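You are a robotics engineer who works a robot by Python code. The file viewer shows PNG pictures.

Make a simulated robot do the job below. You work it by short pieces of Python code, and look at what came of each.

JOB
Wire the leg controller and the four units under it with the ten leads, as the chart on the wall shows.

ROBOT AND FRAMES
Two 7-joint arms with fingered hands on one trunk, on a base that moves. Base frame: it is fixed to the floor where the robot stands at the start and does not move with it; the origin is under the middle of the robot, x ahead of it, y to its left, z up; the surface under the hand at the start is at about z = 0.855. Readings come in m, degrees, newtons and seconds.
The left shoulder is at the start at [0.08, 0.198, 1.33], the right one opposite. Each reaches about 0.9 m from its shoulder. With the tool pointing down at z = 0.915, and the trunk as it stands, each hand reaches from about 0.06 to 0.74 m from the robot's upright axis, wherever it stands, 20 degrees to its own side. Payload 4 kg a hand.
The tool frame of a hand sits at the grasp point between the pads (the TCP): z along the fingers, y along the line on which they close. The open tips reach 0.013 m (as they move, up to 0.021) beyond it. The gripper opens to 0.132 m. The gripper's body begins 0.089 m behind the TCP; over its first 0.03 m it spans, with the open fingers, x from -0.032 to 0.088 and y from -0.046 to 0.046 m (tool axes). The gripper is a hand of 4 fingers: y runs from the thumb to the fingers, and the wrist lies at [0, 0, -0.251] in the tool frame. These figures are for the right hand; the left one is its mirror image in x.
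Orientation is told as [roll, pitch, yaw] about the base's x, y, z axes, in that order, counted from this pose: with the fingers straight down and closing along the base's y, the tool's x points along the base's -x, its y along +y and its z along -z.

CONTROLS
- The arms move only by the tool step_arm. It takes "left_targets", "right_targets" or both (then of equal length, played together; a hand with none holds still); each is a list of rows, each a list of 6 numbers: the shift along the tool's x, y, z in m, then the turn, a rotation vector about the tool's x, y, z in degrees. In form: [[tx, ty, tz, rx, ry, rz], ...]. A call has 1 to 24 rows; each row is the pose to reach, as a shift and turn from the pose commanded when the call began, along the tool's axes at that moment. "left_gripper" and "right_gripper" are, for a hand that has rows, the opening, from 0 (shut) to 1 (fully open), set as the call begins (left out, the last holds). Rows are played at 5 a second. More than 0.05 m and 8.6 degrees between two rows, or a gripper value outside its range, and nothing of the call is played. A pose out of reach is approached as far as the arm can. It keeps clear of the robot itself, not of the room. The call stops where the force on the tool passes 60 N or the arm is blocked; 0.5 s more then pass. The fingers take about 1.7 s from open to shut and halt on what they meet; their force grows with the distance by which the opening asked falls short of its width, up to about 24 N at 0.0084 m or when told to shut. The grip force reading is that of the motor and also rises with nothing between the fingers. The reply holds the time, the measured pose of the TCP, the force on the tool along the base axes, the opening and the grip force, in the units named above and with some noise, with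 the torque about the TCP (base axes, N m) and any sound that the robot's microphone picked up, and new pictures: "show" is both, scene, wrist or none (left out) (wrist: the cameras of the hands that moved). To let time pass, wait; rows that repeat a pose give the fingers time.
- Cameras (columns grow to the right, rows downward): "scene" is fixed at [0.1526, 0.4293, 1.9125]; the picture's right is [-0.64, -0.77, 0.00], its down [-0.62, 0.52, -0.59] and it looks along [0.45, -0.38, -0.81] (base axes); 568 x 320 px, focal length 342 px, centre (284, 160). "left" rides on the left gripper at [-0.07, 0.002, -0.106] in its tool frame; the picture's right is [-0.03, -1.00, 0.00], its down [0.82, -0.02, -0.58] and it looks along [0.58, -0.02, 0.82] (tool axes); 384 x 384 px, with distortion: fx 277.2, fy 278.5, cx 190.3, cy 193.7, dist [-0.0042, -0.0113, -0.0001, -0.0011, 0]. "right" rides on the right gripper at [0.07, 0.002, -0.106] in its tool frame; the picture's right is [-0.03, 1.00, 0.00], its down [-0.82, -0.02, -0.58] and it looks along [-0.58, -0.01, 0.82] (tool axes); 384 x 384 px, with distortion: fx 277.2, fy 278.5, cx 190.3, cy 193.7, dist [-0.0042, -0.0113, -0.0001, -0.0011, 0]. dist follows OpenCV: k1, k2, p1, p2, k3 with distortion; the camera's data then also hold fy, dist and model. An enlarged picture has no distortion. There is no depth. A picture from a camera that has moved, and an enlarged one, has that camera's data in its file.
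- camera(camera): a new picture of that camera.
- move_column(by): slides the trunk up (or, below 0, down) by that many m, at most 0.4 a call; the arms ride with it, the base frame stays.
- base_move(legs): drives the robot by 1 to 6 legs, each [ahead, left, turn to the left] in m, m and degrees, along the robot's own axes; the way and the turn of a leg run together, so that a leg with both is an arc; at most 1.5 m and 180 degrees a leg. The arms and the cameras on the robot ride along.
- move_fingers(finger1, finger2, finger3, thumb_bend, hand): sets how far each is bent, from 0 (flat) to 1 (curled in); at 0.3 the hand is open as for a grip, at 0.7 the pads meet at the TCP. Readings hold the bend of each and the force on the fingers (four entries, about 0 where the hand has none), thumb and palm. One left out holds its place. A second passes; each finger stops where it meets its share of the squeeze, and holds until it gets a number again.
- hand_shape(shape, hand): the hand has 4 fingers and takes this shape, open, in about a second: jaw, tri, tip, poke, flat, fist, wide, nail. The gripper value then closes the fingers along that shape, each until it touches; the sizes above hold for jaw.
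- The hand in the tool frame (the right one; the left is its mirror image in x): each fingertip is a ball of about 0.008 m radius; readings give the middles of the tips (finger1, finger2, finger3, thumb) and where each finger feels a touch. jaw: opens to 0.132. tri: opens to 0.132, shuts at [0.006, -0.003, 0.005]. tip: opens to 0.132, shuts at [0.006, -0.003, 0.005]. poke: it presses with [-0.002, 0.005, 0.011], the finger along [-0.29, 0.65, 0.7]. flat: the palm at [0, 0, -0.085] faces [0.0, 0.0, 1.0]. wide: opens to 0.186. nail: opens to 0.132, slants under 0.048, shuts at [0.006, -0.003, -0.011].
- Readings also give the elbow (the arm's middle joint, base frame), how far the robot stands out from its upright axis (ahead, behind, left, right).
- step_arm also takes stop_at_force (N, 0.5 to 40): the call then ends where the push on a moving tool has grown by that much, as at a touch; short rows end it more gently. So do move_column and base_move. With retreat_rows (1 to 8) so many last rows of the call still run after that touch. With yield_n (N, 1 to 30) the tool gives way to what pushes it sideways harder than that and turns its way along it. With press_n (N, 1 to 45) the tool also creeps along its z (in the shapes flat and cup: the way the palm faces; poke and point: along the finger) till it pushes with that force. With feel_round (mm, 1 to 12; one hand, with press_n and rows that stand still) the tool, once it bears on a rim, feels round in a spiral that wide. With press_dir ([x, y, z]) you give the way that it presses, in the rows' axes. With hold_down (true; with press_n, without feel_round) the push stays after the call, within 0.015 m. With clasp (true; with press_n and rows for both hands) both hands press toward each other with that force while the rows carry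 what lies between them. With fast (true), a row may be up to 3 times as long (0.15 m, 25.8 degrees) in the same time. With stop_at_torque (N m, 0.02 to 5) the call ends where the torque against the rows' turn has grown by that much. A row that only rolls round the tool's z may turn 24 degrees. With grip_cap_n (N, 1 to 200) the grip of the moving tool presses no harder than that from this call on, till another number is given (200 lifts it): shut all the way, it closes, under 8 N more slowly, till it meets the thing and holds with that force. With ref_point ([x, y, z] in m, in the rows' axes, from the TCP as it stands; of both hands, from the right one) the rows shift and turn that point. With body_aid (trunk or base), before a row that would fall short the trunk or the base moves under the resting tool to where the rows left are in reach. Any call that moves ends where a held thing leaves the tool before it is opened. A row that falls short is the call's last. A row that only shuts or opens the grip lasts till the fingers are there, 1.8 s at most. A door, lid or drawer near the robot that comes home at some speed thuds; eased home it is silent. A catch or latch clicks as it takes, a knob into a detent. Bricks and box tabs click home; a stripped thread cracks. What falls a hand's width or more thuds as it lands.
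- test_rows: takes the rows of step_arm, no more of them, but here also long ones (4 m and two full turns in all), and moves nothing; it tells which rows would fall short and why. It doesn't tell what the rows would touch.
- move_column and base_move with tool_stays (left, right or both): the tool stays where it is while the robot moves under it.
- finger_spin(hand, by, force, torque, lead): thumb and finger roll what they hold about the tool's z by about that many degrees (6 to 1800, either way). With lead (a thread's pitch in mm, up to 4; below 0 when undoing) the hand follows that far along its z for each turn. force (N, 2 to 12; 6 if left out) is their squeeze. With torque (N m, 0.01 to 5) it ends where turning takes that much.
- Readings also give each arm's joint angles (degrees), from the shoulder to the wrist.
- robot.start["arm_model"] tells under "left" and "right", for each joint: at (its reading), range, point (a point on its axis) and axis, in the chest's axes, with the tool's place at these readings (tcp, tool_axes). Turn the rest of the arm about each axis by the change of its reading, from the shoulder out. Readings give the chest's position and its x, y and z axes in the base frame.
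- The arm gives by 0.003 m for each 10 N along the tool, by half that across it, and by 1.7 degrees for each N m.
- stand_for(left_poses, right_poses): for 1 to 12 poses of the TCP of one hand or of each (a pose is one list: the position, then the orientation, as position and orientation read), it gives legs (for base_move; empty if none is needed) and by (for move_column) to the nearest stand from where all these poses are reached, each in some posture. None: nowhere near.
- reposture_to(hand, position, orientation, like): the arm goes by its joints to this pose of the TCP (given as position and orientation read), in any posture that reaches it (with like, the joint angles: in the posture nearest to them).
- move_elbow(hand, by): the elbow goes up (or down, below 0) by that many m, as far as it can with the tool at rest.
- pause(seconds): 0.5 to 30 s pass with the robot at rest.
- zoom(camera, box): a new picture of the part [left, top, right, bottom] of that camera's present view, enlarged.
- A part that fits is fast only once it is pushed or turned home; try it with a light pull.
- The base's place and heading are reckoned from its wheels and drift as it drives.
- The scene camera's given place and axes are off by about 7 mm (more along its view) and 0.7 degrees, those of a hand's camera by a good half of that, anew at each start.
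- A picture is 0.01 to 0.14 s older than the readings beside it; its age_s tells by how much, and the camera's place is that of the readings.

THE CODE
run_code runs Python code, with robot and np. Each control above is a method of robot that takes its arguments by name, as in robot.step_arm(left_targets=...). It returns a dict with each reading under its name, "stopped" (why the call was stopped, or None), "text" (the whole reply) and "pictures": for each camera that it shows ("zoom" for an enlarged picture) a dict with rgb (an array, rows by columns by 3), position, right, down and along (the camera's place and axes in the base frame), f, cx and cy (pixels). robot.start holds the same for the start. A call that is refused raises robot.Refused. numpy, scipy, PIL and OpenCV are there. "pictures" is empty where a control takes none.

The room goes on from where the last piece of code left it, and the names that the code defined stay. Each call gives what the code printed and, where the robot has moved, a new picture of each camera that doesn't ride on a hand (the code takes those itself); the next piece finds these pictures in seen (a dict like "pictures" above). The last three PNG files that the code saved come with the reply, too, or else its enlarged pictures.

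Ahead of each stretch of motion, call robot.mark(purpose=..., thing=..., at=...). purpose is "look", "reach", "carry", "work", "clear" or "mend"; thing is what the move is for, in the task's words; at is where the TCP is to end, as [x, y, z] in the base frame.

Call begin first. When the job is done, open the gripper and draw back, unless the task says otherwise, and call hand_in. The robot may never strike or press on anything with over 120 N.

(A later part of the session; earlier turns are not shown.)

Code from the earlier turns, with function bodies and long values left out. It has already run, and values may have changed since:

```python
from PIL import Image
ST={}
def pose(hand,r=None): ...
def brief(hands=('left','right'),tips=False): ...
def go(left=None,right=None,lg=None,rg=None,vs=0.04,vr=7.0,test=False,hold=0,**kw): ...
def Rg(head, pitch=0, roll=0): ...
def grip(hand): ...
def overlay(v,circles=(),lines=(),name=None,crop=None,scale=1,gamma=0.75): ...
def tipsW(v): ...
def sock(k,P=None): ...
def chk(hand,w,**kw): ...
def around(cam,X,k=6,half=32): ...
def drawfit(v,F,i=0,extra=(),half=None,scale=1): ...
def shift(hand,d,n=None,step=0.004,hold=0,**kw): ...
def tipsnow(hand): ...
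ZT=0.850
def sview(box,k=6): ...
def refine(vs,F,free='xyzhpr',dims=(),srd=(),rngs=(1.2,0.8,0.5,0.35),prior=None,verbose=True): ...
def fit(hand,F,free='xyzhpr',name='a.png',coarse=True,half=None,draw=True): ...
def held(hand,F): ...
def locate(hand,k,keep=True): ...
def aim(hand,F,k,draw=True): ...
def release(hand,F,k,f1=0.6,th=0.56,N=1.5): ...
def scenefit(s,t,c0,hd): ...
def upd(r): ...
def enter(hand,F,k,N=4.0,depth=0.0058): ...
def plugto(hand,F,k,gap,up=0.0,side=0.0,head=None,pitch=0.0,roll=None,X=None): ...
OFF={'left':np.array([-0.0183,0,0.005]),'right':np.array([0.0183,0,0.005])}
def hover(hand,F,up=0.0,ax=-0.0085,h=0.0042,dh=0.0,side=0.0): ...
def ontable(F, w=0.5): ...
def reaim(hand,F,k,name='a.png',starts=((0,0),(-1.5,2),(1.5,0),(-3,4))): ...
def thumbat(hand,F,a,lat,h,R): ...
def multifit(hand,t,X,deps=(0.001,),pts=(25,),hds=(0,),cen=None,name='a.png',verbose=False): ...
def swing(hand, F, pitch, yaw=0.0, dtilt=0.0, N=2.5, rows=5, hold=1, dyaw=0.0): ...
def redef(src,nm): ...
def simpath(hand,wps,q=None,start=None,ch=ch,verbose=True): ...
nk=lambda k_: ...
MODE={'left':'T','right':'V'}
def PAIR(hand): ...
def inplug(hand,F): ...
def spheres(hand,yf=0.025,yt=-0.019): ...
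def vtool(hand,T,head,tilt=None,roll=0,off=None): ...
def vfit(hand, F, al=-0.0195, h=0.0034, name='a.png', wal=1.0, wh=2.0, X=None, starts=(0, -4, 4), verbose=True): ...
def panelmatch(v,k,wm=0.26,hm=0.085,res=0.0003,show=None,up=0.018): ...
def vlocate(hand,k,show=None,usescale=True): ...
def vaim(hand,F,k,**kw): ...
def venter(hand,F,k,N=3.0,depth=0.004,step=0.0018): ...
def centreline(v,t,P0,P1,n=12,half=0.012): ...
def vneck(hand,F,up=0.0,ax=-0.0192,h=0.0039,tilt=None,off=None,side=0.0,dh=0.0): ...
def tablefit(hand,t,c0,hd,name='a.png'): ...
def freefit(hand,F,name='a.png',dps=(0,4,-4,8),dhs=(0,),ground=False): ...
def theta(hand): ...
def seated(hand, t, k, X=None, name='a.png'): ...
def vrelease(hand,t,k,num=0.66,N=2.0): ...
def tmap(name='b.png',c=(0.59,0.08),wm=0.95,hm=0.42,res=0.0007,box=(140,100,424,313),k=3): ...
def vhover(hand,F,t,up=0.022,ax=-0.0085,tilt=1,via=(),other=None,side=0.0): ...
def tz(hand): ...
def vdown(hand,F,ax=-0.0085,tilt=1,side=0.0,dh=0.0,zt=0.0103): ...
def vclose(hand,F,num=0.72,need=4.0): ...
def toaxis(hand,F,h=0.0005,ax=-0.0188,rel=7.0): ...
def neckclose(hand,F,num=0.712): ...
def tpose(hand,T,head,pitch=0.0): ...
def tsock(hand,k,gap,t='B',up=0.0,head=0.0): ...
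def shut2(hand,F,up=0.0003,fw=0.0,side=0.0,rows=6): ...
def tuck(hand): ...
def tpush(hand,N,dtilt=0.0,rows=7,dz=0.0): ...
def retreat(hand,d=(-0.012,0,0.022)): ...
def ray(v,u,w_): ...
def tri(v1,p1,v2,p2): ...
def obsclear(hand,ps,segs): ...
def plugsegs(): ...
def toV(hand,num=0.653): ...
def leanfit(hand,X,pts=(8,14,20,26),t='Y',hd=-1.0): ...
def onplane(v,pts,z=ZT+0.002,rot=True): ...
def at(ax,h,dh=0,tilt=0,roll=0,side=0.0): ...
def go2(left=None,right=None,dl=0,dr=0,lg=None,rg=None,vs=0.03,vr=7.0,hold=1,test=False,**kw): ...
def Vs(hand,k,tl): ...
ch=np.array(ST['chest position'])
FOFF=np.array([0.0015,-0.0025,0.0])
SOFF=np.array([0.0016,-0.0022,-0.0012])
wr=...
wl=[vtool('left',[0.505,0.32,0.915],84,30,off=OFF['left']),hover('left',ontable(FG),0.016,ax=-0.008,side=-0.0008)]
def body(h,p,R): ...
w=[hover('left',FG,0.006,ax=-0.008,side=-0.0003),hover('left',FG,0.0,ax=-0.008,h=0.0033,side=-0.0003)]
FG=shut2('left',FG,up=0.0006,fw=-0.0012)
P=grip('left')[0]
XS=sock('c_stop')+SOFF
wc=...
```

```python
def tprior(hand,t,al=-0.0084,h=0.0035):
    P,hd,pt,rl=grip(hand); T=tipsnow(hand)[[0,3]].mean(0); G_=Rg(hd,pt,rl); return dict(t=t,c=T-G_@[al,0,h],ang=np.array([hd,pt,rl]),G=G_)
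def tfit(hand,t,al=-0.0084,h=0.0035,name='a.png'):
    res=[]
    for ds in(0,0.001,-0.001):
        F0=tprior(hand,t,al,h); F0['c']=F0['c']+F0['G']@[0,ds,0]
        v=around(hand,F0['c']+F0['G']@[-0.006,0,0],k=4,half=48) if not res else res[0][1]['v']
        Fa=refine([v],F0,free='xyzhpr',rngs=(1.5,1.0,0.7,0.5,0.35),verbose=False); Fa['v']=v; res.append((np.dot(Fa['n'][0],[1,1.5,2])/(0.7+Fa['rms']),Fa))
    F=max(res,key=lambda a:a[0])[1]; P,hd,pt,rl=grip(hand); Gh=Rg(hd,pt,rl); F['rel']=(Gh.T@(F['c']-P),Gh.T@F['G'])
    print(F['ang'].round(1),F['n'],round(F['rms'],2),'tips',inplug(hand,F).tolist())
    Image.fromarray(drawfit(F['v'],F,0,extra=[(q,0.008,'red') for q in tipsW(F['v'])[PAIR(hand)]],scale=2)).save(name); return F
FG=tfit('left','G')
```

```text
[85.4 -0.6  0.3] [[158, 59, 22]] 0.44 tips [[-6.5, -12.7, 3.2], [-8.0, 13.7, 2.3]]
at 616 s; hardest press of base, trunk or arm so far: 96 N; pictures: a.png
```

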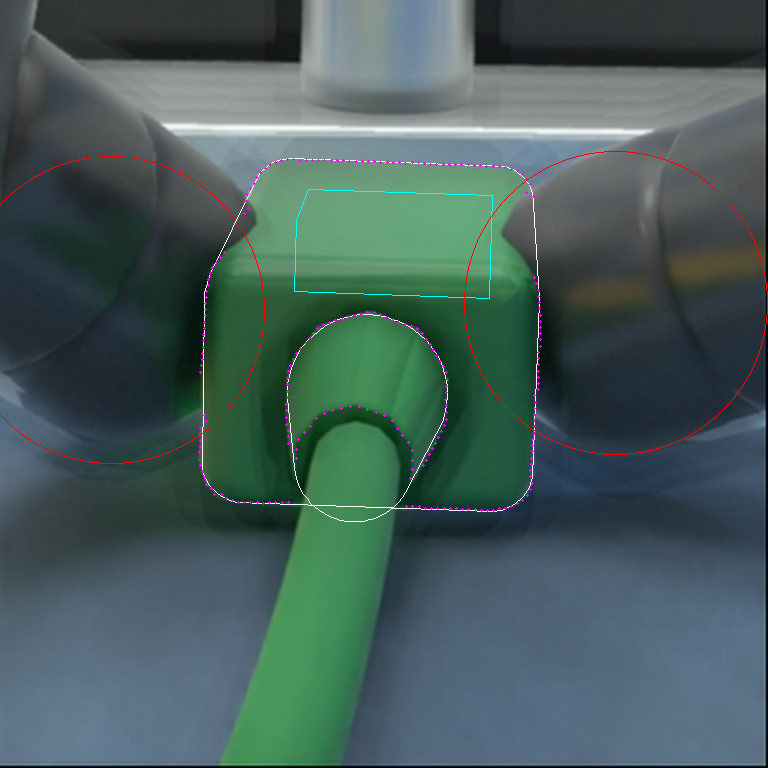

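```python
robot.mark(purpose='carry',thing='green plug to CONTROLLER STOP',at=plugto('left',FG,'c_stop',0.003,X=XS)[0].tolist())
upd(robot.move_fingers(finger3=0.40,finger2=1.0,hand='left'))
go(left=wc[:4],vs=0.02,vr=6); brief(('left',),tips=True)
tuck('left'); FG=fit('left',held('left',FG),coarse=False,draw=False)
wl=[plugto('left',FG,'c_stop',0.034,up=0.040,side=0.008,X=XS)]; chk('left',wl)
go(left=wl,vs=0.02,vr=5,hold=1); brief(('left',)); print(ST['right_elbow'],ST['left_elbow'])
XL,vl_=locate('left','c_stop'); overlay(vl_,[(XL,0.002,'red')],scale=1.2,name='a.png')
s=tmap('b.png',k=6,res=0.0006,wm=0.8,hm=0.42,c=(0.59,0.05))
```

```text
t 620.8 stopped: None
  left [0.6722 0.132  1.0236] [-0.3, 50.2, -165.0] F [-0.3, -1.4, -0.1] open 0.0118 grip 15.1 ff [15.1, 0.0, 0.0, 0.0, 15.2, 0.1] q [-26. -10.  68.  61.  -2. -96. -25.]
    tips [[-0.0179, 0.0136, 0.0054], [0.0174, -0.0187, -0.0141], [0.0178, -0.0379, 0.0095], [-0.0195, -0.0128, 0.0046]] [0.66, 0.85, 0.51, 0.67]
   ["left joints allow a turn about the tool's z of: [140.0, -190.0]", 'hardest press of base, trunk or arm so far: 96 N', 'stops so far: 2']
left [0.66, 0.91, 0.4, 0.67] [15.1, 0.0, 0.1, 0.0, 15.1, 0.0]
left [0.67, 0.96, 0.4, 0.68] [14.8, 0.0, 0.0, 0.0, 14.9, 0.0]
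left [0.67, 1.0, 0.4, 0.36] [15.1, 0.1, 0.0, 0.1, 15.1, 0.0]
left [0.67, 1.0, 0.69, 0.36] [16.4, 0.0, 0.0, 0.0, 16.3, 0.0]
left [0.67, 0.99, 0.83, 0.37] [16.5, 0.1, 0.0, 0.0, 16.4, 0.0]
[[-0.0179, 0.0136, 0.0054], [0.0181, -0.019, -0.0442], [0.0176, 0.0102, -0.0145], [-0.0192, -0.0131, 0.0065]]
G c [0.6716 0.1314 1.0036] hpr [15.3 -0.1  0.2] {} {} med px 0.29 [[164, 58, 22]]
  pinch in plug mm [-6.5  0.5  3.2] plug-in-hand hpr [-0.1 -0.2  0.1] tips [[-6.1, -13.1, 3.0], [-6.1, 13.6, 1.3]]
left clearance mm {}
t 627.8 stopped: None
  left [0.7197 0.077  1.0318] [0.0, 50.2, 179.7] F [-0.6, 0.3, -0.3] open 0.0117 grip 16.6 ff [16.4, 0.0, 0.0, 0.0, 16.4, 0.0] q [-25.   1.  64.  54.   5. -85. -43.]
   ["left joints allow a turn about the tool's z of: [130.0, -210.0]", 'hardest press of base, trunk or arm so far: 96 N', 'stops so far: 2']
[0.1711, -0.1171, 1.0734] [0.2642, 0.197, 1.0809]
  c_stop offset [ 1.29 -1.88] seen {'c_48': [1.73, -1.94]}
at 628 s; hardest press of base, trunk or arm so far: 96 N; pictures: scene, a.png, b.png
```

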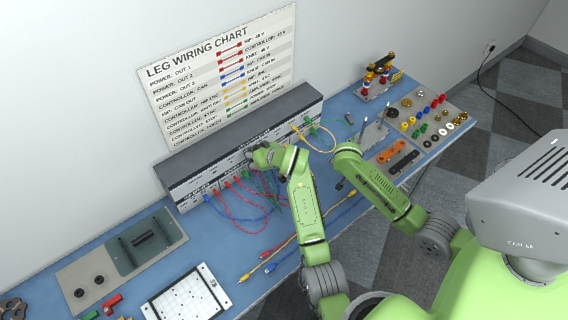

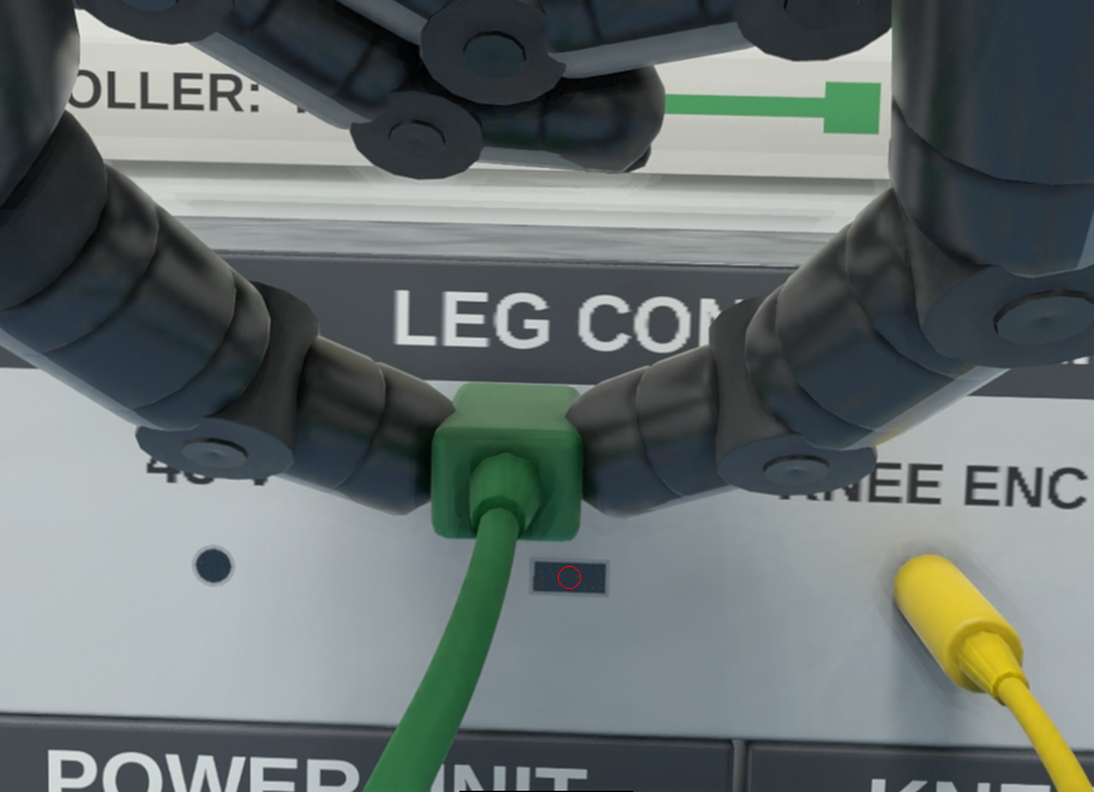

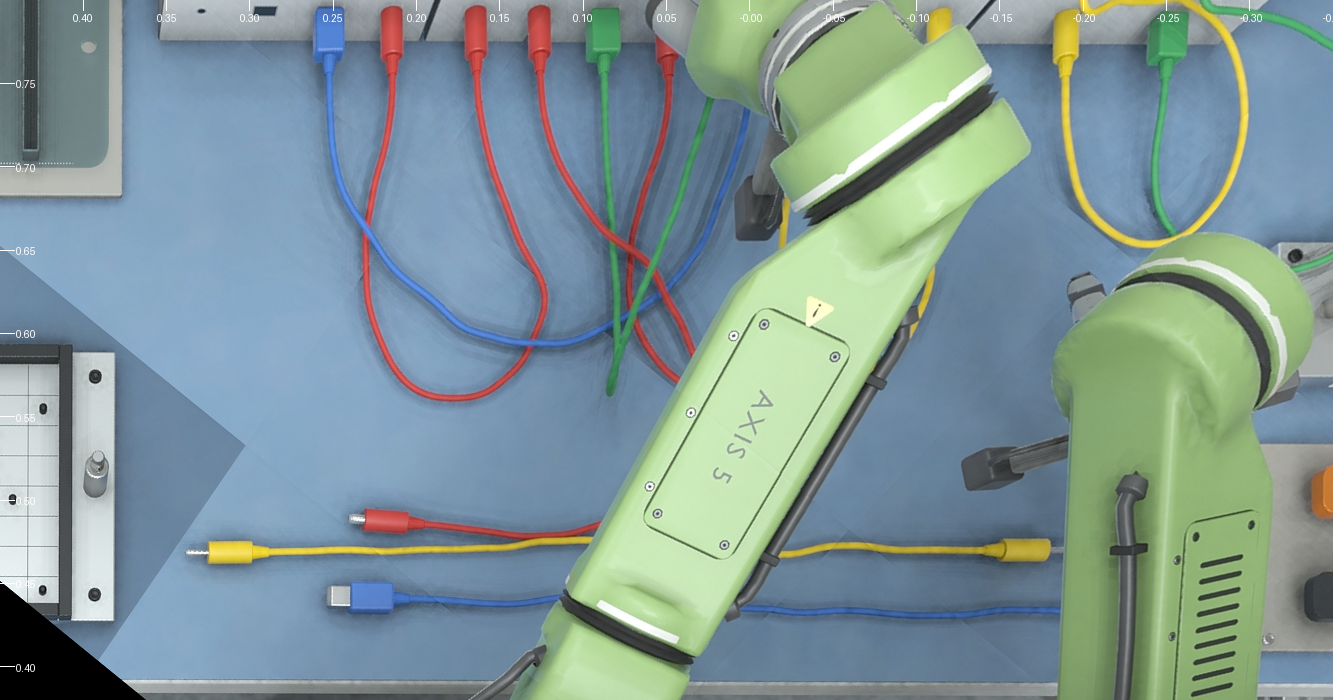

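```python
FG=fit('left',held('left',FG),coarse=False,draw=False)
wl=[plugto('left',FG,'c_stop',0.012,up=0.007,X=XL),plugto('left',FG,'c_stop',0.0025,X=XL)]; chk('left',wl)
go(left=wl,vs=0.010,vr=3,hold=2); brief(('left',)); print(ST.get('left_touch'))
FG=aim('left',FG,'c_stop')
```

```text
G c [0.7185 0.0764 1.0117] hpr [-0.5  0.5 -0.3] {} {} med px 0.33 [[162, 57, 22]]
  pinch in plug mm [-6.5  0.5  3.1] plug-in-hand hpr [-0.2  0.3 -0.3] tips [[-6.0, -13.0, 2.9], [-6.1, 13.7, 1.3]]
left clearance mm {'panel': (14.0, 'f3_0')}
t 630.1 stopped: None
  left [0.754  0.0702 0.9908] [-0.5, 50.0, 179.4] F [0.3, -0.6, 1.4] open 0.0117 grip 17.3 ff [16.5, 0.0, 0.0, 0.0, 16.3, 0.0] q [-24.   8.  55.  47.   2. -76. -44.]
   ["left joints allow a turn about the tool's z of: [120.0, -210.0]", 'hardest press of base, trunk or arm so far: 96 N', 'stops so far: 2']
[[-0.0187, 0.0089, 0.0057], None, None, [-0.0185, -0.008, 0.0056]]
G c [0.7531 0.0698 0.9705] hpr [-0.3 -0.   0. ] {} {} med px 0.36 [[162, 58, 22]]
  pinch in plug mm [-6.9  0.5  3.3] plug-in-hand hpr [-0.1 -0.  -0.3] tips [[-6.5, -13.1, 3.0], [-6.5, 13.6, 1.5]]
register: edge
  c_stop offset [ 1.32 -1.18] matched to earlier view 0.00 | scene [ 1.32 -1.18] 0.85 {}
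  tip rel. socket (in, left, up) mm [ 0.5   1.48 -1.02] plug hpr [-0.1 -0.   0. ]
at 630 s; hardest press of base, trunk or arm so far: 96 N; pictures: scene, a.png
```

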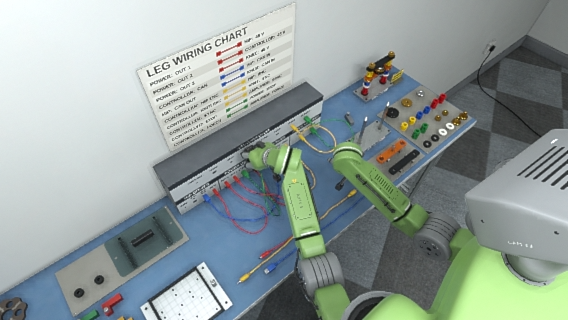

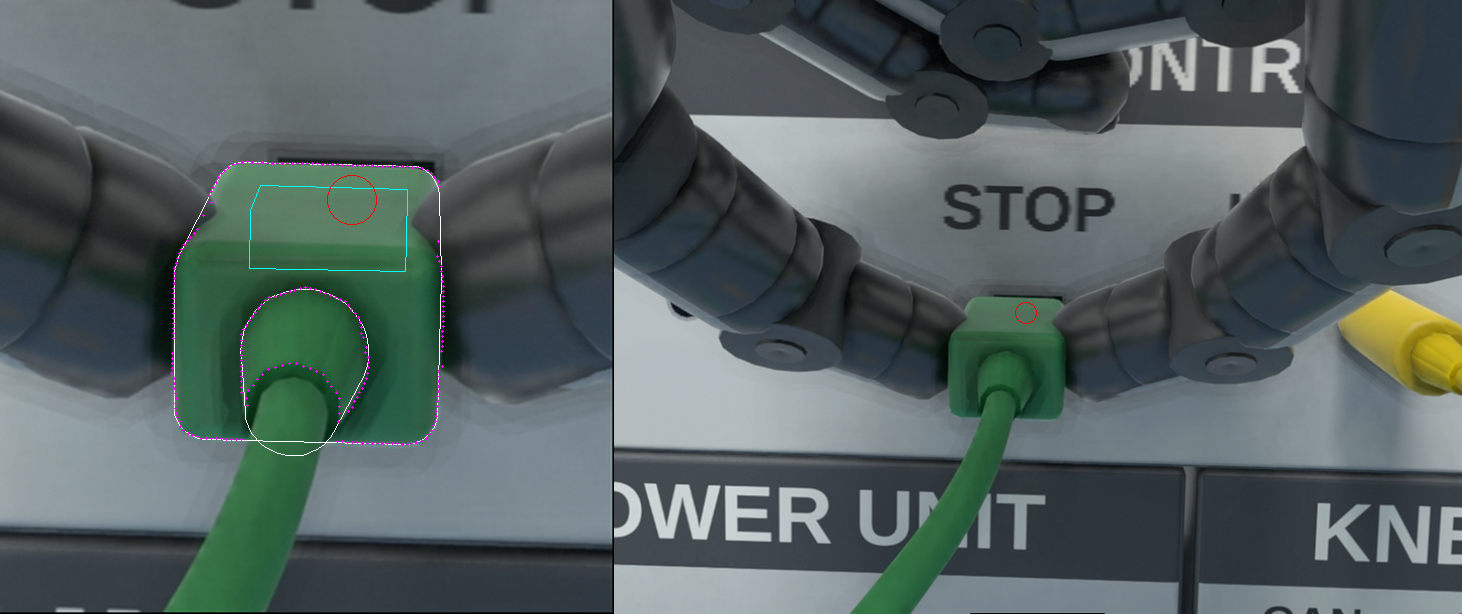

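```python
shift('left',[-0.0005,-0.0016,0.0012],n=1,hold=2); print(ST['left_contact_force'],ST['left_position'])
FG=aim('left',FG,'c_stop')
```

```text
[-0.6, 0.6, 0.0] [0.7537, 0.0664, 0.9922]
G c [0.7528 0.066  0.9719] hpr [-0.3 -0.1  0. ] {} {} med px 0.38 [[160, 58, 22]]
  pinch in plug mm [-6.8  0.5  3.3] plug-in-hand hpr [-0.1 -0.1 -0.3] tips [[-6.5, -13.1, 3.0], [-6.5, 13.6, 1.5]]
register: edge
  c_stop offset [ 3.07 -1.37] matched to earlier view 0.00 | scene [ 3.07 -1.37] 0.85 {}
  tip rel. socket (in, left, up) mm [ 0.17 -0.54  0.15] plug hpr [-0.1 -0.1  0. ]
at 631 s; hardest press of base, trunk or arm so far: 96 N; pictures: scene, a.png
```

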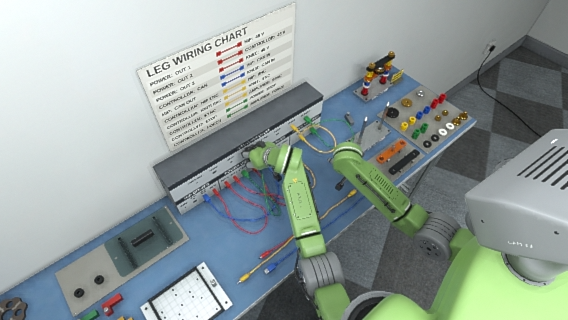

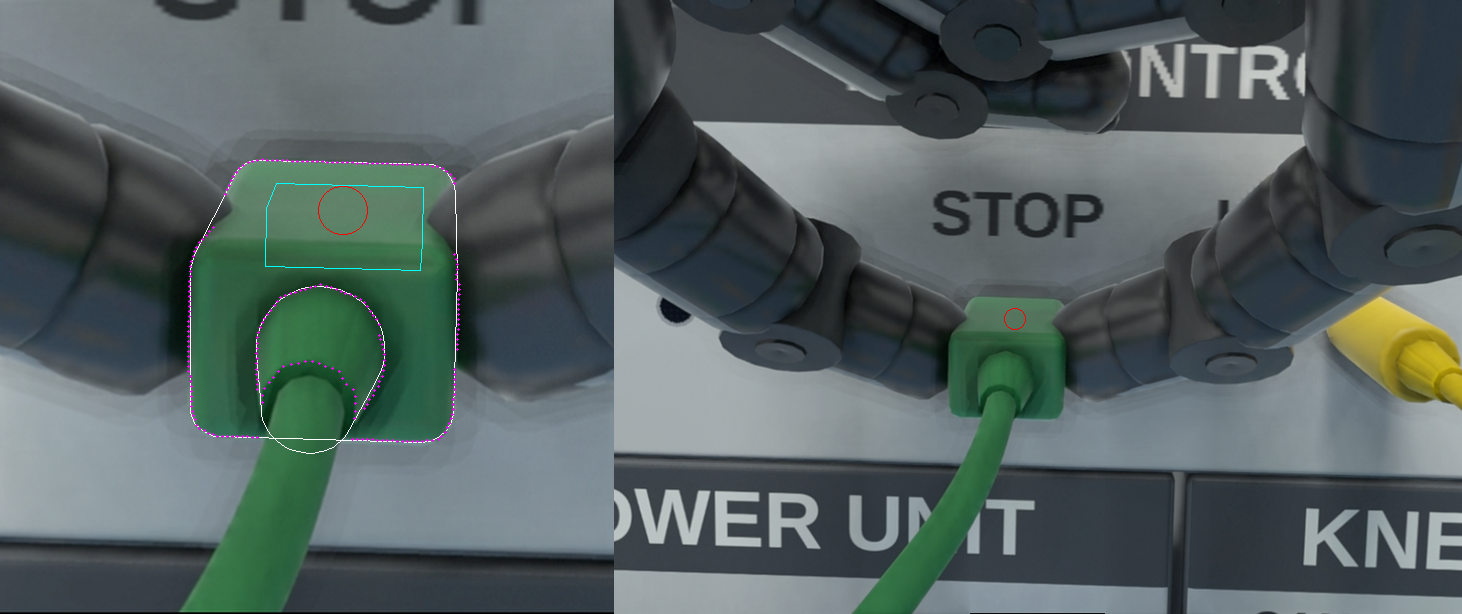

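```python
FG['e']=np.array([-0.0014,-0.0002,-0.0002])
FG=enter('left',FG,'c_stop',N=4,depth=0.0058); print(ST.get('left_touch'))
```

```text
enter: moved [6.3 0.2 0.9] F [-3.1, 0.8, -0.3] ff [16.4, 0.1, 0.1, 0.1, 16.8, 0.0] []  of 3
G c [0.7587 0.0662 0.9726] hpr [ 0.  -2.7 -0.1] {} {} med px 0.44 [[165, 55, 21]]
  pinch in plug mm [-6.7  0.5  3.3] plug-in-hand hpr [ 0.3 -2.5 -0.4] tips [[-6.3, -13.1, 3.0], [-6.1, 13.6, 1.5]]
register: edge
  c_stop offset [ 2.83 -1.35] matched to earlier view 0.00 | scene [ 2.83 -1.35] 0.84 {}
  tip rel. socket (in, left, up) mm [ 6.05 -0.42 -0.2 ] plug hpr [ 0.3 -2.7 -0.1]
[[-0.0174, 0.0085, 0.0047], None, None, [-0.0185, -0.0076, 0.006]]
at 632 s; hardest press of base, trunk or arm so far: 96 N; pictures: scene, a.png
```

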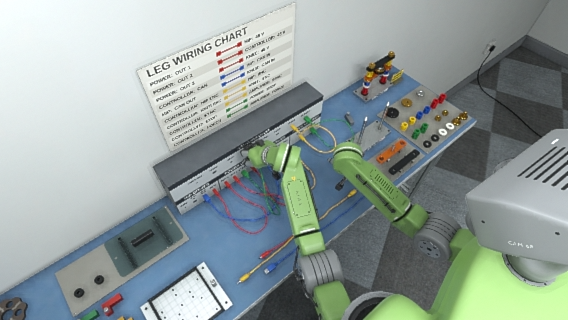

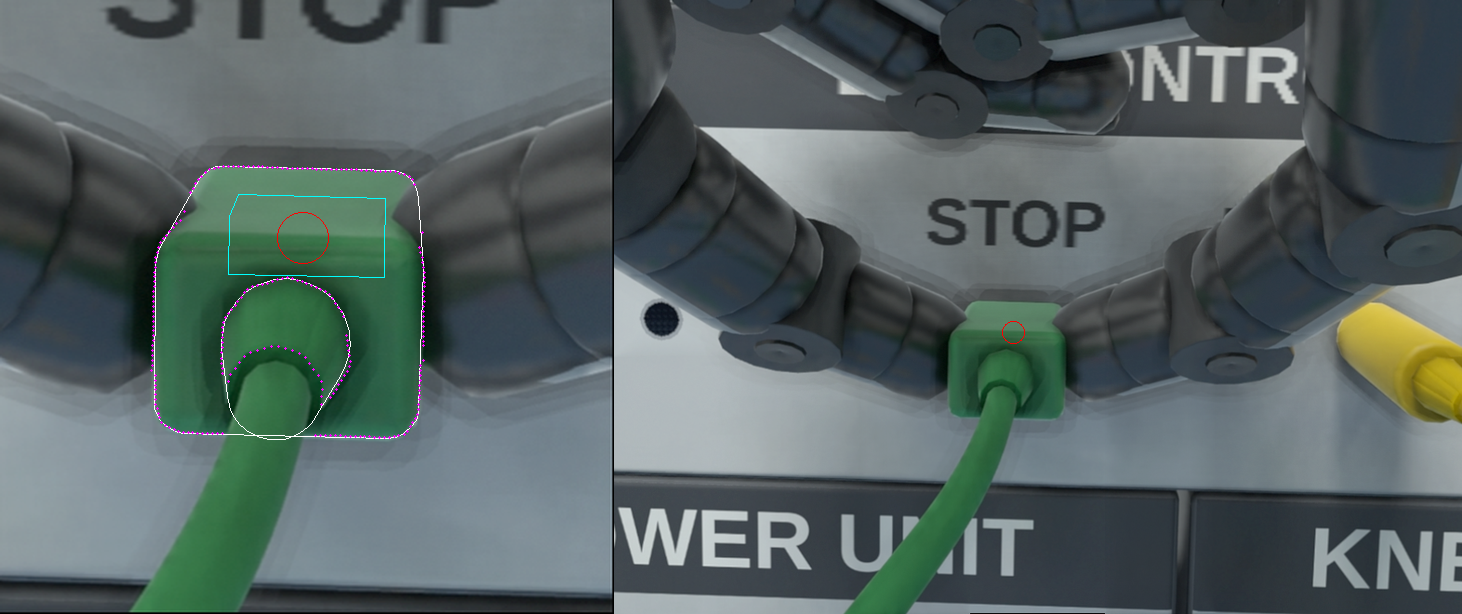

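```python
tpush('left',16,dtilt=3,rows=10,dz=-0.0009); FG=aim('left',FG,'c_stop')
```

```text
push: moved [ 7.1  0.3 -1.3] ori [-0.5, 52.2, 179.7] F [-13.5, 0.2, -1.3] ff [17.8, 0.0, 0.0, 0.0, 18.6, 0.0] ['heard: snap'] None [[-0.0189, 0.0088, 0.0051], None, None, [-0.0195, -0.0083, 0.0051]]
G c [0.7645 0.0667 0.9714] hpr [ 0.2 -1.6 -0.8] {} {} med px 0.50 [[166, 58, 21]]
  pinch in plug mm [-5.4  0.3  3.3] plug-in-hand hpr [ 0.1 -3.8 -1.1] tips [[-5.0, -13.3, 2.8], [-4.8, 13.4, 1.7]]
register: edge
  c_stop offset [ 2.66 -0.57] matched to earlier view 0.00 | scene [ 2.66 -0.57] 0.86 {'c_48': [3.77, -1.17]}
  tip rel. socket (in, left, up) mm [11.87 -0.06 -0.12] plug hpr [ 0.5 -1.6 -0.8]
at 634 s; hardest press of base, trunk or arm so far: 96 N; pictures: scene, a.png
```

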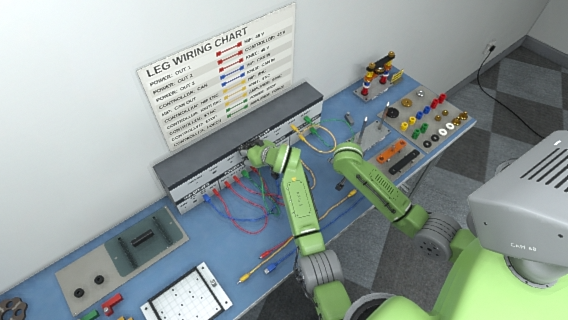

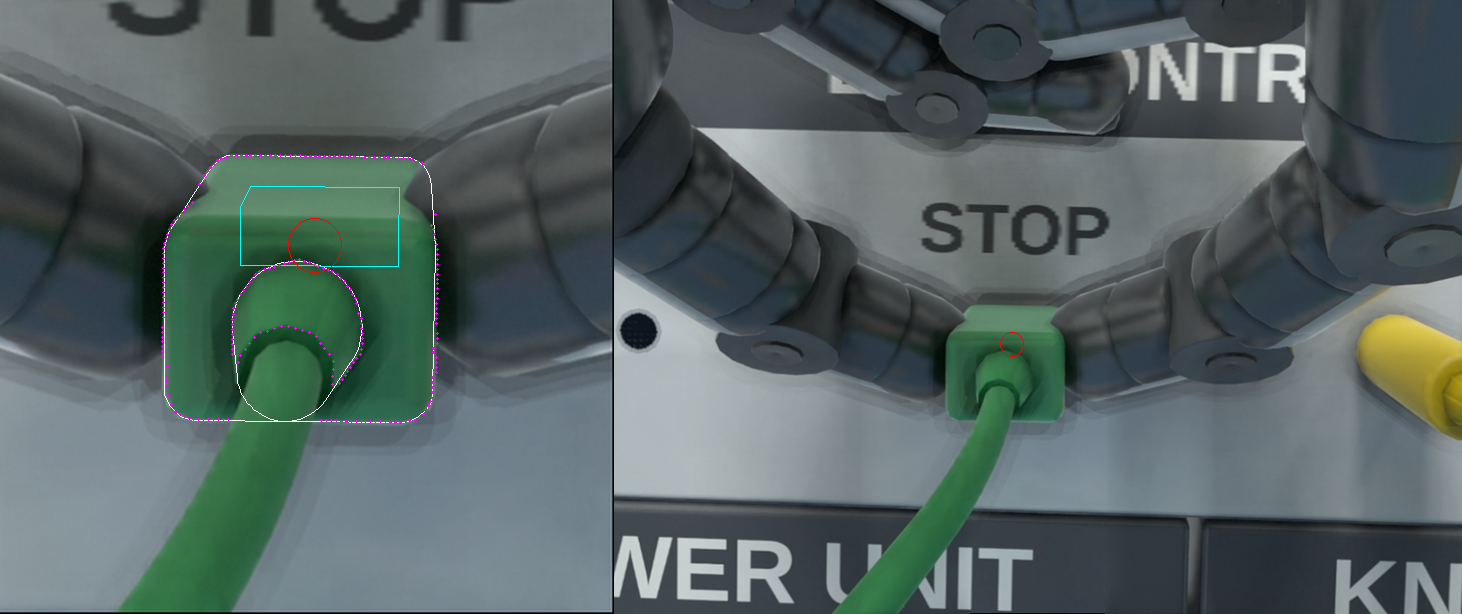

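```python
FG=release('left',FG,'c_stop',f1=0.61,th=0.59,N=2.0); print(ST.get('left_touch'))
s=sview((140,100,424,313),k=6); FBL=scenefit(s,'B',(0.441,0.229),90); FBR=scenefit(s,'B',(0.431,-0.245),-90)
FR=dict(FBR,c=FBR['c']+FOFF); FL=dict(FBL,c=FBL['c']+FOFF+[-0.003,0.001,0])
try: FR=ontable(tablefit('right','B',FR['c'],FR['ang'][0]))
except Exception as e_: print(e_)
wl0=[retreat('left',(-0.004,0,0.013)),retreat('left',(-0.035,0.015,0.04))]
wl=[vtool('left',[0.64,0.19,1.0],28,42,off=OFF['left']),vtool('left',[0.53,0.265,0.95],62,36,off=OFF['left'])]
wr=[vtool('right',[0.455,-0.232,0.905],-86,44,off=OFF['right']),hover('right',FR,0.016,ax=-0.0085)]
PS=go2(left=wl0+wl,right=wr,dr=4,test=True,vs=0.035,vr=8); simpath('right',[('%d'%i,q) for i,q in enumerate(wr+[hover('right',FR,0.0)])],ch=ch)
```

```text
pull: moved mm [-2.5  1.   0.5] F [4.6, -0.5, -0.6] mean [-0.78, 0.18, -0.32] [] None
G c [0.7642 0.0676 0.972 ] hpr [ 0.1 -0.1 -0.5] {} {} med px 0.47 [[166, 59, 21]]
  pinch in plug mm [-7.3  0.3  3.3] plug-in-hand hpr [ 0.  -2.9 -0.5] tips [[-7.0, -13.3, 3.0], [-6.9, 13.4, 1.5]]
  c_stop offset [ 1.71 -1.52] matched to earlier view 0.08 | scene [ 1.71 -1.52] 0.88 {'c_48': [2.73, -2.03]}
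  tip rel. socket (in, left, up) mm [11.6  -0.15  0.07] plug hpr [ 0.3 -0.1 -0.5]
t 636.5 stopped: None
  left [0.763  0.0664 0.9929] [-0.2, 52.7, 180.0] F [-0.3, 0.6, 0.3] open 0.0331 grip 0.2 ff [0.0, 0.0, 0.0, 0.0, 0.1, 0.0] q [-24.   9.  53.  47.  -2. -72. -44.]
    tips [[-0.0178, 0.0229, 0.005], [0.0181, -0.0196, -0.0448], [0.0179, 0.0114, -0.0168], [-0.0197, -0.0249, 0.005]] [0.61, 1.0, 0.84, 0.38]
   ['hardest press of base, trunk or arm so far: 96 N', 'stops so far: 2']
None
B c [0.4402 0.2279 0.8565] head/pitch/roll [89.  0.  0.] {} med px 0.16 [169]
Traceback (most recent call last):
  File "code81", line 13, in scenefit
    F=fitplug([s],t,[c0[0],c0[1],ZT+0.0065],[hd,0,0],free='xyh',rngs=(8,5,3,2,1.2,1.0)); return F
  File "code29", line 81, in fitplug
    s=least_squares(lambda dp:res(p0+dp),0*p0,loss='cauchy',f_scale=max(1.0,rg_*1.5),jac=lambda dp:np.array([(res(p0+dp+0.02*e)-res(p0+dp-0.02*e))/0.04 for e in np.eye(len(p0))]).T,max_nfev=15)
  File "code29", line 81, in <lambda>
    s=least_squares(lambda dp:res(p0+dp),0*p0,loss='cauchy',f_scale=max(1.0,rg_*1.5),jac=lambda dp:np.array([(res(p0+dp+0.02*e)-res(p0+dp-0.02*e))/0.04 for e in np.eye(len(p0))]).T,max_nfev=15)
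                              ~~~^^^^^^^
  File "code29", line 79, in res
    return np.concatenate(o)
           ~~~~~~~~~~~~~~^^^
ValueError: need at least one array to concatenate
at 637 s; hardest press of base, trunk or arm so far: 96 N; pictures: scene, 3373_zoom.png, 3374_zoom.png, 3375_zoom.png
```

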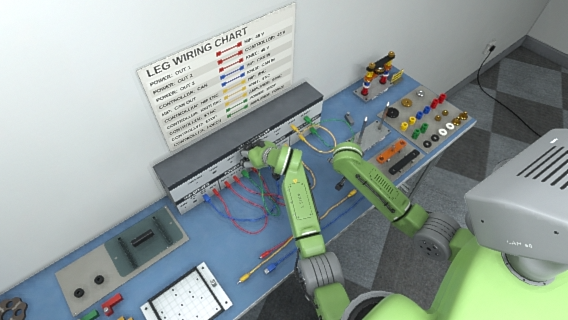

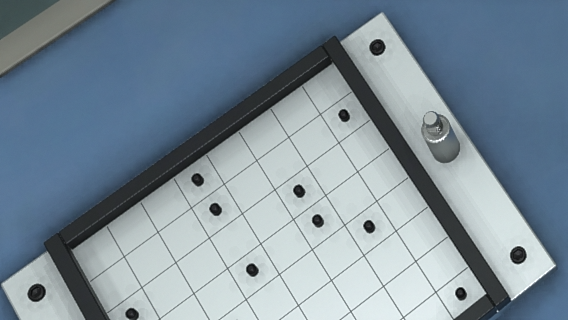

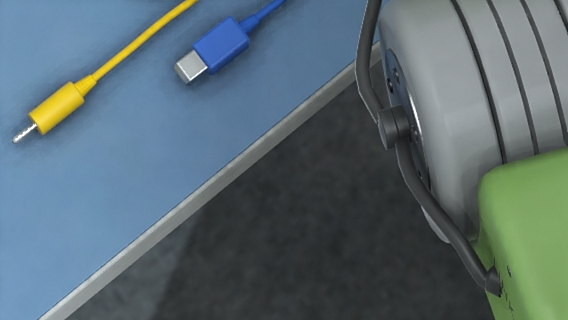

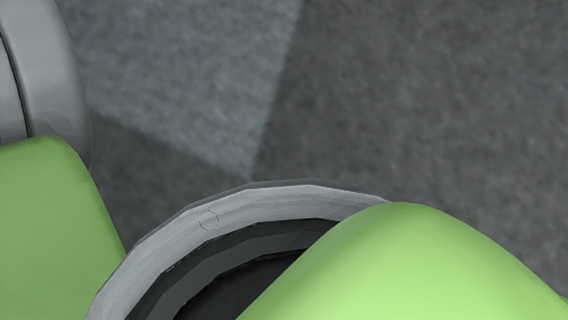

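```python
FR=ontable(tablefit('right','B',np.array([0.431,-0.245,0.8565])+FOFF,-90)); FL=dict(FBL,c=FBL['c']+[-0.001,-0.001,0])
wl0=[retreat('left',(-0.004,0,0.013)),retreat('left',(-0.035,0.015,0.04))]
wl=[vtool('left',[0.64,0.19,1.0],28,42,off=OFF['left']),vtool('left',[0.53,0.265,0.95],62,36,off=OFF['left'])]
wr=[vtool('right',[0.455,-0.232,0.905],-86,44,off=OFF['right']),hover('right',FR,0.016,ax=-0.0085)]
PS=go2(left=wl0+wl,right=wr,dr=4,test=True,vs=0.035,vr=8); simpath('right',[('%d'%i,q) for i,q in enumerate(wr+[hover('right',FR,0.0)])],ch=ch); print(ST['chest position'])
```

```text
B [ 0.4337 -0.2504  0.8532] head -91.0 [[179, 61, 21]] px 0.27 tips [[-37.0, 78.9, 79.7], [-30.9, 53.6, 78.8]]
11 rows: every row is in reach
 min centre distance of the hands 0.166
  0          [ -10.  -39.   83.   60.    3. -132.   43.] err 0.0 maxstep 5 elbow [ 0.14 -0.12  1.06]
  1          [ -13.  -39.   80.   57.   -2. -133.   52.] err 0.0 maxstep 5 elbow [ 0.14 -0.12  1.05]
  2          [ -13.  -38.   78.   56.   -3. -130.   52.] err 0.0 maxstep 2 elbow [ 0.14 -0.12  1.05]
[0.0335, 0.0682, 1.2863]
at 637 s; hardest press of base, trunk or arm so far: 96 N; pictures: scene, a.png
```

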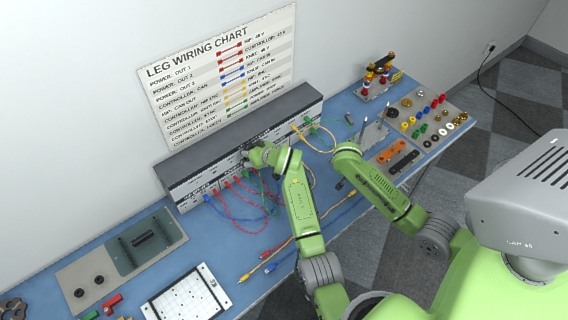

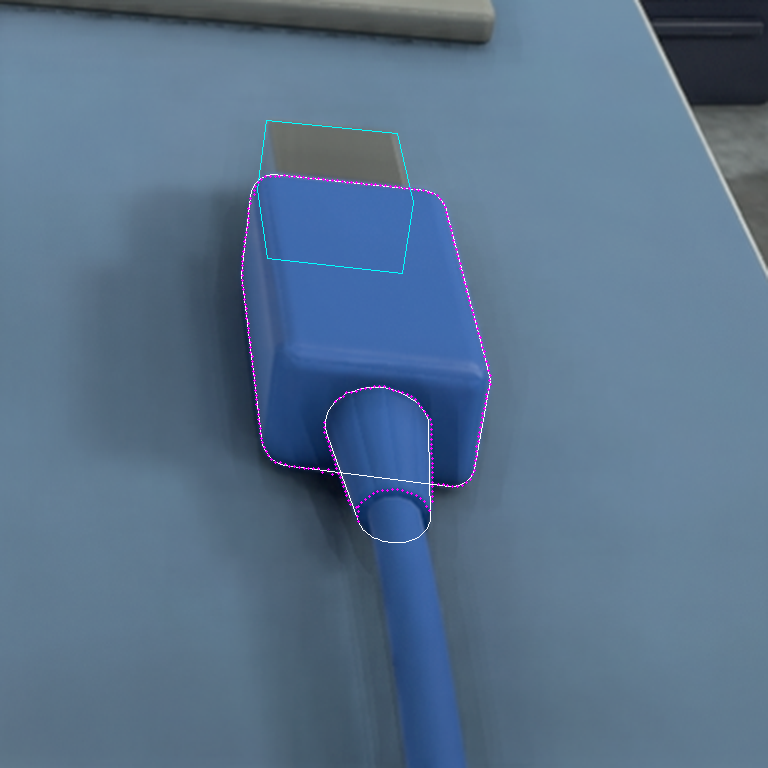

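```python
robot.mark(purpose='clear',thing='green plug in CONTROLLER STOP',at=wl0[1][0].tolist())
go2(left=wl0,vs=0.016,hold=0); print(ST['left_contact_force'],ST['left_finger forces'])
robot.mark(purpose='reach',thing='last blue lead, right plug',at=hover('right',FR,0.0)[0].tolist())
upd(robot.hand_shape(shape='tip',hand='right')); MODE['right']='T'
go2(left=wl,right=wr,dr=2,rg=0.21,lg=0.21,vs=0.03,vr=7); brief(tips=True); print(ST['right_elbow'],ST['left_elbow'])
FR=tablefit('right','B',FR['c'],FR['ang'][0])
```

```text
[-0.2, 0.9, -0.5] [0.0, 0.1, 0.1, 0.0, 0.0, 0.0]
t 641.3 stopped: None
  left [0.5355 0.2757 0.966 ] [0.3, 36.3, -118.0] F [-0.9, -0.6, 0.1] open 0.0278 grip 0.1 ff [0.1, 0.0, 0.1, 0.0, 0.0, 0.1] q [ -19.  -28.   84.   59.   11. -132.   26.]
    tips [[-0.0181, 0.021, 0.0047], [0.0173, 0.0209, 0.0054], [0.0187, -0.022, 0.0055], [-0.019, -0.023, 0.0049]] [0.62, 0.62, 0.62, 0.62]
  right [ 0.4338 -0.2468  0.8941] [-0.4, -50.1, -90.5] F [0.1, -0.8, 0.3] open 0.0281 grip 0.0 ff [0.1, 0.0, 0.0, 0.0, 0.1, 0.0] q [ -13.  -40.   80.   58.   -2. -133.   52.]
    tips [[0.0174, 0.0215, 0.0055], [-0.018, 0.0209, 0.0053], [-0.0186, -0.0217, 0.005], [0.0176, -0.0222, 0.0048]] [0.62, 0.62, 0.62, 0.61]
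   ["left joints allow a turn about the tool's z of: [200.0, -140.0]", "right joints allow a turn about the tool's z of: [120.0, -220.0]", 'hardest press of base, trunk or arm so far: 96 N', 'stops so far: 2']
[0.1373, -0.1219, 1.054] [0.1872, 0.2396, 1.0746]
B [ 0.4332 -0.2506  0.8557] head -91.0 [[173, 56, 20]] px 0.39 tips [[-10.8, 21.9, 21.4], [-11.3, -21.8, 21.9]]
at 641 s; hardest press of base, trunk or arm so far: 96 N; pictures: scene, a.png
```

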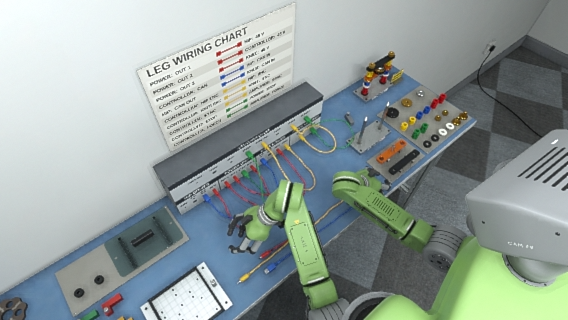

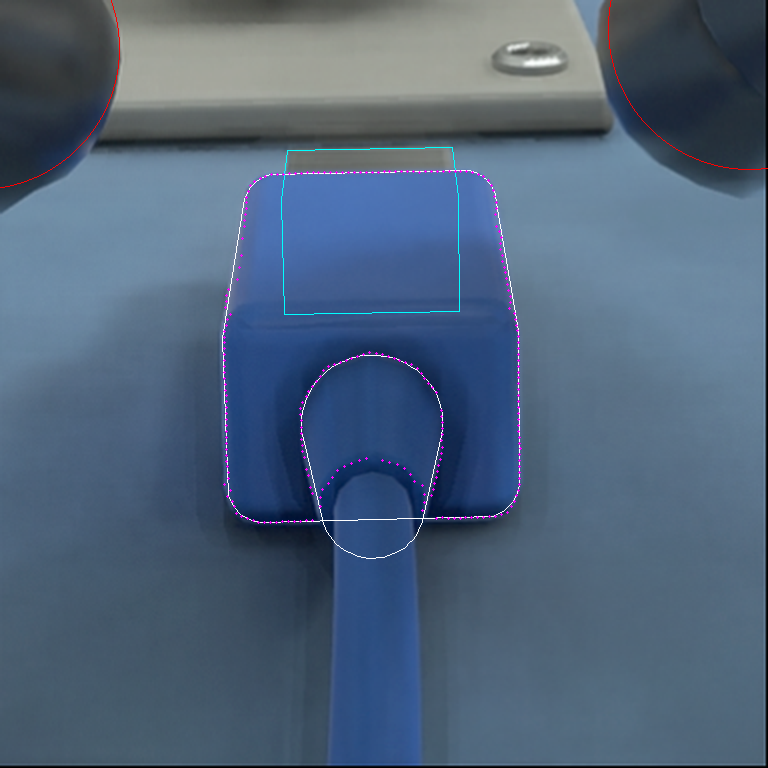

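```python
FR=ontable(FR,w=0.3); print(FR['c'])
w=[hover('right',FR,0.006,ax=-0.008),hover('right',FR,0.0,ax=-0.008,h=0.0036)]; chk('right',w)
go(right=w,vs=0.007,hold=1); print(ST['right_contact_force'],ST.get('right_touch'),((tipsnow('right')[:,2]-ZT)*1000).round(1))
FR=fit('right',FR,free='xyzh')
```

```text
[ 0.4332 -0.2498  0.8562]
right clearance mm {'table': (2.1, 'f1_0')}
[0.0, -0.1, 1.3] [[0.0233, 0.0212, 0.014], None, None, None] [ 9.  36.9 37.5  9.9]
B c [ 0.4328 -0.2518  0.8553] hpr [-90.8   0.    0. ] {} {} med px 0.25 [[178, 53, 21]]
  pinch in plug mm [-9.   0.1  4.2] plug-in-hand hpr [ 0.4  0.1 -0.1] tips [[-8.4, 22.1, 3.7], [-9.1, -22.1, 4.6]]
at 643 s; hardest press of base, trunk or arm so far: 96 N; pictures: scene, a.png
```

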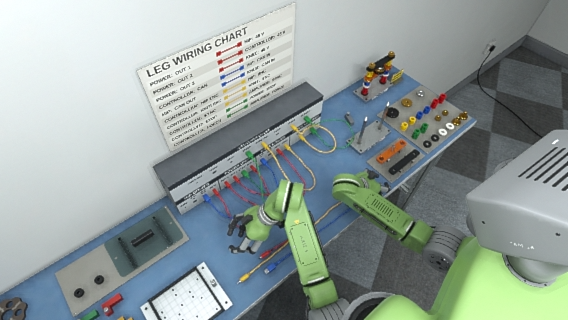

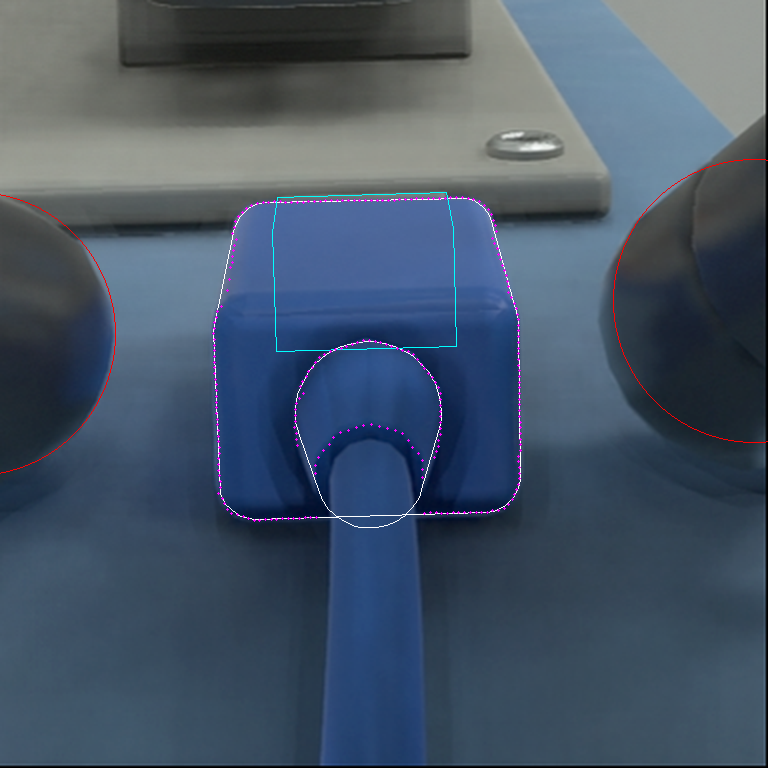

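```python
p,R=pose('right'); row=[float(a) for a in np.r_[R.T@[0,0,0.0003],0,0,0]]
upd(robot.step_arm(right_targets=[row]*6,right_gripper=0.0)); brief(('right',),tips=True); print(ST.get('right_touch'))
FR=tfit('right','B')
Pn=grip('right')[0]
wl=[vtool('left',[0.47,0.235,0.905],82,46,off=OFF['left']),hover('left',FL,0.016,ax=-0.008),hover('left',FL,0.0,ax=-0.008)]
simpath('left',[('%d'%i,q) for i,q in enumerate(wl)],ch=ch)
for P_,hd,pt in(([0.47,-0.232,0.90],-50,0),([0.48,-0.228,0.90],-55,-10),([0.50,-0.222,0.90],-45,0)):
    wr=[tpose('right',Pn+[0.003,0.002,0.016],-86),tpose('right',P_,hd,pt)]
    print(P_,hd,pt); simpath('right',[('%d'%i,q) for i,q in enumerate(wr)][1:],ch=ch); PS=go2(left=wl,right=wr,dl=2,test=True,vs=0.025,vr=6)
```

```text
t 644.5 stopped: None
  right [ 0.4325 -0.2503  0.8764] [0.1, -49.8, -91.3] F [0.0, 0.5, 0.6] open 0.0084 grip 11.1 ff [11.6, 0.0, 0.1, 0.0, 10.6, 0.1] q [ -12.  -40.   78.   57.   -3. -130.   52.]
    tips [[0.018, 0.014, 0.0058], [-0.0179, 0.006, 0.0046], [-0.0176, -0.0043, 0.0046], [0.0172, -0.0133, 0.0051]] [0.66, 0.71, 0.72, 0.66]
   ["right joints allow a turn about the tool's z of: [120.0, -220.0]", 'hardest press of base, trunk or arm so far: 96 N', 'stops so far: 2']
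[[0.0188, 0.009, 0.0056], None, None, [0.0176, -0.0081, 0.0053]]
[-90.7  -0.   -0.2] [[139, 47, 21]] 0.3 tips [[-8.5, 12.8, 3.6], [-8.8, -14.5, 4.6]]
  0          [ -31.  -27.   86.   41.   15. -149.   70.] err 0.0 maxstep 10 elbow [0.18 0.22 1.08]
  1          [ -35.  -25.   88.   27.   23. -156.   91.] err 0.0 maxstep 7 elbow [0.19 0.21 1.09]
  2          [ -35.  -24.   85.   28.   21. -153.   89.] err 0.0 maxstep 3 elbow [0.19 0.21 1.08]
[0.47, -0.232, 0.9] -50 0
  1          [ -9. -60.  77.  84. -16. -89.  -4.] err 0.0 maxstep 7 elbow [ 0.05 -0.14  1.05]
10 rows: every row is in reach
 min centre distance of the hands 0.157
[0.48, -0.228, 0.9] -55 -10
  1          [  -5.  -51.   81.   77.   -2. -103.   -2.] err 0.0 maxstep 7 elbow [ 0.09 -0.13  1.05]
10 rows: every row is in reach
 min centre distance of the hands 0.158
[0.5, -0.222, 0.9] -45 0
  1          [ -8. -55.  77.  81. -15. -85. -10.] err 0.0 maxstep 7 elbow [ 0.07 -0.13  1.05]
10 rows: every row is in reach
 min centre distance of the hands 0.149
at 645 s; hardest press of base, trunk or arm so far: 96 N; pictures: scene, a.png
```

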